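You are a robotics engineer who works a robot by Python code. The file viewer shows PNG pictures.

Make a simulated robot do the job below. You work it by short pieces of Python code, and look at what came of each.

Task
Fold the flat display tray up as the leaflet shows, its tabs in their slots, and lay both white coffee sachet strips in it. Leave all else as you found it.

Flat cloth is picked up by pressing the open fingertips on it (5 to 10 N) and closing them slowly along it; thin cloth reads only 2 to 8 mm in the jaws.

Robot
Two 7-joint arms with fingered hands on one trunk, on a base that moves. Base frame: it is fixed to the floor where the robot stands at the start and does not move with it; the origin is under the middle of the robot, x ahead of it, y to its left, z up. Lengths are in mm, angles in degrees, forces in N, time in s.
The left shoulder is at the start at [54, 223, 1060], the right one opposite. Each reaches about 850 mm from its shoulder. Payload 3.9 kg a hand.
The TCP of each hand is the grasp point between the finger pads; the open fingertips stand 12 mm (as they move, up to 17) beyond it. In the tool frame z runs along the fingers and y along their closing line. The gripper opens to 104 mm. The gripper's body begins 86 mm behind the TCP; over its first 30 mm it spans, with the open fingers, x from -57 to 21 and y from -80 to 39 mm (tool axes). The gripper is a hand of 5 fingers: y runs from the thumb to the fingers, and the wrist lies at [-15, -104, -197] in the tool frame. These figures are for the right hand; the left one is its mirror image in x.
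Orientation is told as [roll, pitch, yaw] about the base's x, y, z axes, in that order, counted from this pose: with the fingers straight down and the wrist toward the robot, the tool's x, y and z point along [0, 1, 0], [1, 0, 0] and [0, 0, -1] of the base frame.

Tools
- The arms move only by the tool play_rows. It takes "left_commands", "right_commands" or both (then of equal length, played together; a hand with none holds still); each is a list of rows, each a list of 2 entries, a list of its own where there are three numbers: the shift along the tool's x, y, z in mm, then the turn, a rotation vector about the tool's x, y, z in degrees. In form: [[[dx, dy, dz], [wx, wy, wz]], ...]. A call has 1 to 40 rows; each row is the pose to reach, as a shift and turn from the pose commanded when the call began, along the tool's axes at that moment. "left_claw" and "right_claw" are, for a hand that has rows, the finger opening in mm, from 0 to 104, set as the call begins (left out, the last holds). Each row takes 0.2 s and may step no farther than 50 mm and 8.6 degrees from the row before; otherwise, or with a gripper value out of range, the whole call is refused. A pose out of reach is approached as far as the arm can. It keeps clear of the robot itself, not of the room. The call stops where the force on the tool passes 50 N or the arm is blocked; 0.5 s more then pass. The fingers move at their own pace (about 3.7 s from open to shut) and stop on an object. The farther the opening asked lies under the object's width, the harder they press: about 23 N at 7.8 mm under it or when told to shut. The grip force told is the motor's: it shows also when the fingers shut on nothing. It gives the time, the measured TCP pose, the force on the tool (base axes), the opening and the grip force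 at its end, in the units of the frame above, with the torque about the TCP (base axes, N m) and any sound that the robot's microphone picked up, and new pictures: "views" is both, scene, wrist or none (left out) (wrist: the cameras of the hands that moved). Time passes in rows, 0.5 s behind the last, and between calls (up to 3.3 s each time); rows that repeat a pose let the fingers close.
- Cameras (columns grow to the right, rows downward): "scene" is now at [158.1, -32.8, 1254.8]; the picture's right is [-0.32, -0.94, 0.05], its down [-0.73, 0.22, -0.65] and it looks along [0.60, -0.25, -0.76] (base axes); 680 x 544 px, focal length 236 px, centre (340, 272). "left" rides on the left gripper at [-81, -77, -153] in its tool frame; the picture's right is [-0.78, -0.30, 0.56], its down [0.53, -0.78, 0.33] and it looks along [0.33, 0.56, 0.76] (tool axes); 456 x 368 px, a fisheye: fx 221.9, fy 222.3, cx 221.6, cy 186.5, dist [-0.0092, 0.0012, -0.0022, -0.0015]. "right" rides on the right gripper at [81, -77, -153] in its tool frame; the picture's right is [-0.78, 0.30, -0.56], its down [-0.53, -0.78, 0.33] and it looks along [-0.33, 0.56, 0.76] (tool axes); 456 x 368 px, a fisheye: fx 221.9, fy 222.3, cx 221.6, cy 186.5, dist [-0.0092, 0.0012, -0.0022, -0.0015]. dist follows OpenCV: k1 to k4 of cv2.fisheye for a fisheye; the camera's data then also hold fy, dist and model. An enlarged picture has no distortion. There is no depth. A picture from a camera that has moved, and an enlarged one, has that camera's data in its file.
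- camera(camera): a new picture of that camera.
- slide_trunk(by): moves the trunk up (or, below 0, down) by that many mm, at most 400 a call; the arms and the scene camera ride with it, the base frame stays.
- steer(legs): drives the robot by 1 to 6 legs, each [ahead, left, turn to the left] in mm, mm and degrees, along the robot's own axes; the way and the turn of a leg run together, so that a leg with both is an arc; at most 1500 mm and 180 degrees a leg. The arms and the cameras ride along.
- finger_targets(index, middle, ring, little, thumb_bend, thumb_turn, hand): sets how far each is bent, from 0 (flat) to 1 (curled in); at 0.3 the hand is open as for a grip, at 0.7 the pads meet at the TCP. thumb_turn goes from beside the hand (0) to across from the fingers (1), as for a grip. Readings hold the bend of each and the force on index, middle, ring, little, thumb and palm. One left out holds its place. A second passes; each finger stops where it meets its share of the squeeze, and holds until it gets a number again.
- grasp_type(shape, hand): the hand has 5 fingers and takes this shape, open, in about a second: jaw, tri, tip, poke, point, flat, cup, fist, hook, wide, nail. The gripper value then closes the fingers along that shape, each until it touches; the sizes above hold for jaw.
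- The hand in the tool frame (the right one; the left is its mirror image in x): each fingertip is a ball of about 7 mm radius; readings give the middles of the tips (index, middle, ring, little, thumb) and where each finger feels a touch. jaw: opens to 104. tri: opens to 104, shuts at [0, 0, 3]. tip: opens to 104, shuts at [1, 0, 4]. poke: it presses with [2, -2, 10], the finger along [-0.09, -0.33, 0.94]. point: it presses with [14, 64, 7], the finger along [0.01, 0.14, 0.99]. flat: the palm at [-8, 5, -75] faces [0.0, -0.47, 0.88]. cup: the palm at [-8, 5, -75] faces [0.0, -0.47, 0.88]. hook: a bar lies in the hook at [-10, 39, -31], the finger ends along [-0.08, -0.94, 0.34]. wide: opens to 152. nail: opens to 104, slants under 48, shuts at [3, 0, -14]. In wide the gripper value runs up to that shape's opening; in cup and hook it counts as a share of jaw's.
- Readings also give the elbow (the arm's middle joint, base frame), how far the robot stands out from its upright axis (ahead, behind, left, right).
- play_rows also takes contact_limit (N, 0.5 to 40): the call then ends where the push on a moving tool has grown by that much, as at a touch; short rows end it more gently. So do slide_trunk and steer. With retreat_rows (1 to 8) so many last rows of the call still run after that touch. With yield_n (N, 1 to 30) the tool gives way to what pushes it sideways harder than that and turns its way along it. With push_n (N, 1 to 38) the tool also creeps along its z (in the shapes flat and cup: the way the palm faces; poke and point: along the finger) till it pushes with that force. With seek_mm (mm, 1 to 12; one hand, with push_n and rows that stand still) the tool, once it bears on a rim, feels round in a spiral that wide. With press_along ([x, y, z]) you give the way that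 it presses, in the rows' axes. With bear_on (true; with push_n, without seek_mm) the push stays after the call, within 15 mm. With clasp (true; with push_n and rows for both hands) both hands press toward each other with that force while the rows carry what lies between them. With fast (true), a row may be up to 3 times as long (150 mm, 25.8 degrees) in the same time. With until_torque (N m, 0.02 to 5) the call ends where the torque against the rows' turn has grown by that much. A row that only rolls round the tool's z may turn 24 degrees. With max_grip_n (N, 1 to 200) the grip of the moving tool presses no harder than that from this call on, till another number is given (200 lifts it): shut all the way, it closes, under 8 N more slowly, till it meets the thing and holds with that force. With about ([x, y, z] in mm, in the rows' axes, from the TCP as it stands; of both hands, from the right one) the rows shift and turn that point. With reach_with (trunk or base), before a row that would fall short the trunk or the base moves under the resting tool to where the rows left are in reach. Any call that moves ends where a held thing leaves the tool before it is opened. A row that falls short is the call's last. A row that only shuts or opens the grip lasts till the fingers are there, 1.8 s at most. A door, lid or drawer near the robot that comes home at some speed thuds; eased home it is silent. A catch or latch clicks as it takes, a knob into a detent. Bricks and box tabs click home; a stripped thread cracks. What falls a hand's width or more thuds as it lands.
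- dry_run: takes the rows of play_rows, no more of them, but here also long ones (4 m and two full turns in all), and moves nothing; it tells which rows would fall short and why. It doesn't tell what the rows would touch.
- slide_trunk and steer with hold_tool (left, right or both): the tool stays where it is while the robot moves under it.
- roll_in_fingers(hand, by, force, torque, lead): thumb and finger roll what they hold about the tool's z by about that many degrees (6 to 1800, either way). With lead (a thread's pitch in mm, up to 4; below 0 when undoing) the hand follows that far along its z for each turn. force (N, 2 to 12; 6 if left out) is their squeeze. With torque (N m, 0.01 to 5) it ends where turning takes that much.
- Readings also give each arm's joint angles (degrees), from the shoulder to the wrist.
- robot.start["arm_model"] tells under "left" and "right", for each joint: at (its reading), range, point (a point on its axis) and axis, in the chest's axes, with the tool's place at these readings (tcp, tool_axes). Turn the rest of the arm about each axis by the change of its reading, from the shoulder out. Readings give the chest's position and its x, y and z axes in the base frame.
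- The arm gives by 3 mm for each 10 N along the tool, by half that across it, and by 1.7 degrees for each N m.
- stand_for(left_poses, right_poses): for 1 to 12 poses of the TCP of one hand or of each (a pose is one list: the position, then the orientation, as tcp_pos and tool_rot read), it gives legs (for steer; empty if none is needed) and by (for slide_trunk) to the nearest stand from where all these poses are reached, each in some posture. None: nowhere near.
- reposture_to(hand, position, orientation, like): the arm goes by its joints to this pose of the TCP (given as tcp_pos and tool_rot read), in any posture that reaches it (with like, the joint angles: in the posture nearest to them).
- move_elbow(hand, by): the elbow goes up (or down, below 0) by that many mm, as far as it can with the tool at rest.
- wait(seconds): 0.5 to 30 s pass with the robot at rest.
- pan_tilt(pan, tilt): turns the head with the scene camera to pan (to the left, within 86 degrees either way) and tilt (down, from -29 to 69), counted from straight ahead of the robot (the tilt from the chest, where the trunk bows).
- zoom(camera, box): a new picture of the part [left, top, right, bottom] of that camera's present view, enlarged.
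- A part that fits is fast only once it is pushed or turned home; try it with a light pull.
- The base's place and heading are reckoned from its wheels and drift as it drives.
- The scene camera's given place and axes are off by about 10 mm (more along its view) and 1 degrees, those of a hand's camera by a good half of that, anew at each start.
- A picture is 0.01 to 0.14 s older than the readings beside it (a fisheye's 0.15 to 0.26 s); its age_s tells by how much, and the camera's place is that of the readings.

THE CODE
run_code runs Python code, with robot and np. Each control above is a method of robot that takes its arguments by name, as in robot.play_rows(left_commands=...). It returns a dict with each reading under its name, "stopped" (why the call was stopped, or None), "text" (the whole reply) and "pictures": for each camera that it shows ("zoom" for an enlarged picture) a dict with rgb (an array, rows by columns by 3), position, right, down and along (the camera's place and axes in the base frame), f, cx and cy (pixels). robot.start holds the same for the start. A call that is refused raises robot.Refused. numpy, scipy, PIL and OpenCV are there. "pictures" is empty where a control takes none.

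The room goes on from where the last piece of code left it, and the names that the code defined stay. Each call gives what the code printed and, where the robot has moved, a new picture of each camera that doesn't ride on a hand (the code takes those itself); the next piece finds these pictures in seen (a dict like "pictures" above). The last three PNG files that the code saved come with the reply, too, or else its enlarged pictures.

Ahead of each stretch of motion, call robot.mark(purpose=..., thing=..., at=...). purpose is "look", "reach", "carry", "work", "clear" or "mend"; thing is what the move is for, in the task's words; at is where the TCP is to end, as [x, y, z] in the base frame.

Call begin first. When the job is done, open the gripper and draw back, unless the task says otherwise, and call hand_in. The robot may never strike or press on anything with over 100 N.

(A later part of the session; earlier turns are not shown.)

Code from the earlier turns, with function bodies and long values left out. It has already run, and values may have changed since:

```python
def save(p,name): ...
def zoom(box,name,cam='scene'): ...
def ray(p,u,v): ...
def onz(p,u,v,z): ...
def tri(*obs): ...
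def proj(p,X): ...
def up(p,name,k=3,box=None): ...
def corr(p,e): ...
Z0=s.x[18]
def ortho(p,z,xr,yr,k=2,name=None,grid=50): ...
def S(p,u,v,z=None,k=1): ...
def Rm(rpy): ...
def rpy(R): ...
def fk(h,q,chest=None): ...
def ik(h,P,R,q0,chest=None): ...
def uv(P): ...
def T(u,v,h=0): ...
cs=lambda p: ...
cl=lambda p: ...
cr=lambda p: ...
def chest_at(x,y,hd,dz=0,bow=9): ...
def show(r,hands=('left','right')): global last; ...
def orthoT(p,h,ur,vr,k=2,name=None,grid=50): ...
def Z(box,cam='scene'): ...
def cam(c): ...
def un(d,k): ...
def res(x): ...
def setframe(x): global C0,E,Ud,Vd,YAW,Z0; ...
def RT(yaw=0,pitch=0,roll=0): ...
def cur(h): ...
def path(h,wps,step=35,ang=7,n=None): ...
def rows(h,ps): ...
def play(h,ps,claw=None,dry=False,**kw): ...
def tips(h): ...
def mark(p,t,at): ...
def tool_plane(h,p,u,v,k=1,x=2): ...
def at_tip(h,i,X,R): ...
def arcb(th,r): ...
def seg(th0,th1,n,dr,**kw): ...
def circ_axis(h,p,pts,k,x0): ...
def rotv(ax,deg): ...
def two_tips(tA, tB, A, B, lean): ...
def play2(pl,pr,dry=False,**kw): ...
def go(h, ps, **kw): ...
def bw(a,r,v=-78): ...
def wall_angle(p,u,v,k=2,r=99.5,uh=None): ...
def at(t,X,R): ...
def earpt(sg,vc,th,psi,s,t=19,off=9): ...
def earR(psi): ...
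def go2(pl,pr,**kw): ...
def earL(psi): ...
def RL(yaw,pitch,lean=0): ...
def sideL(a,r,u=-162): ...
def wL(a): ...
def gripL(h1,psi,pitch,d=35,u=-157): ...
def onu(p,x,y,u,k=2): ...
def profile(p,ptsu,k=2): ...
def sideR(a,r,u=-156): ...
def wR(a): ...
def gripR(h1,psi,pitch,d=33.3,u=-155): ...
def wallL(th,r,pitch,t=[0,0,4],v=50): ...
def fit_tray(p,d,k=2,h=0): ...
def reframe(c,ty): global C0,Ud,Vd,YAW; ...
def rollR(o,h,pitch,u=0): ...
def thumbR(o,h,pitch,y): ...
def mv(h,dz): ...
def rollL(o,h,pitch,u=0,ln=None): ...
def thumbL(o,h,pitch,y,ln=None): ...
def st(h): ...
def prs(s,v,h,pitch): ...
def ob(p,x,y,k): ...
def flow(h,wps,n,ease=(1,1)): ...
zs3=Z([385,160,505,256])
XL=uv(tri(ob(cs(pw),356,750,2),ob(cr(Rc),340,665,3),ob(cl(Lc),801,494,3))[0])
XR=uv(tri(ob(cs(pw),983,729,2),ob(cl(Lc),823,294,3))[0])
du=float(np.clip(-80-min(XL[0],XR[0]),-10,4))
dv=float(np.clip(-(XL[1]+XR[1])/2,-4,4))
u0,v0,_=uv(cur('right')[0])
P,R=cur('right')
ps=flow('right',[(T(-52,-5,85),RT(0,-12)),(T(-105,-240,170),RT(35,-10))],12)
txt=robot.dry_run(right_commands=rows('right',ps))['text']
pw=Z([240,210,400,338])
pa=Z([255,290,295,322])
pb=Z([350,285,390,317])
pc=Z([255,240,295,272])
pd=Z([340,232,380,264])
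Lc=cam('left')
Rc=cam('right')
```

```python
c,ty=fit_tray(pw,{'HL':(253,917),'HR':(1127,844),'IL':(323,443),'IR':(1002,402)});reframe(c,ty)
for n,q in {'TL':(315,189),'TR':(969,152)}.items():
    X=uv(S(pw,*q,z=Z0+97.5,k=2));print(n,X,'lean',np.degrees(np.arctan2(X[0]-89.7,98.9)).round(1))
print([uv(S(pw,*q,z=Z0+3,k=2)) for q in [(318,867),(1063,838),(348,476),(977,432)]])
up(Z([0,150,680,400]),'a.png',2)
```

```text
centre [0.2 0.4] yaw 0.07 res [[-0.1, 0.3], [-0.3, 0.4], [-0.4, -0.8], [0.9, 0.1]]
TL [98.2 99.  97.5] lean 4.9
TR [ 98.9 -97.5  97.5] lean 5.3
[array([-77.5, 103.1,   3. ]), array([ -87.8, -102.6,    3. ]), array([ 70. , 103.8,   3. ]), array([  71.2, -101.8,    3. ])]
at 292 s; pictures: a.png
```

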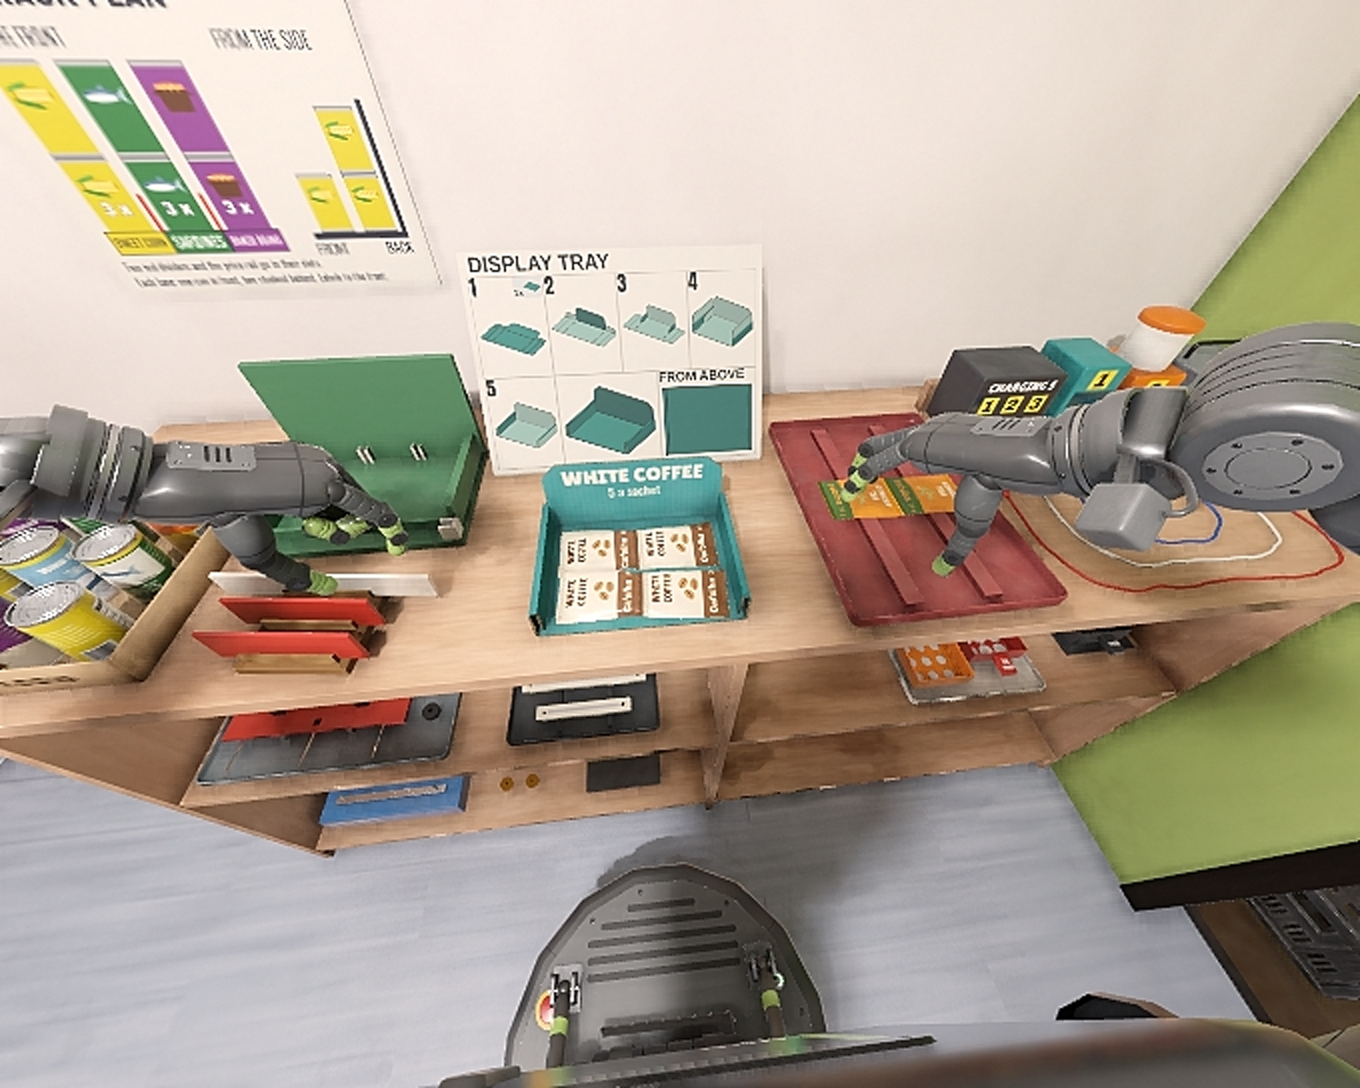

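Request:
hand_in()

```text
Handed in.
```

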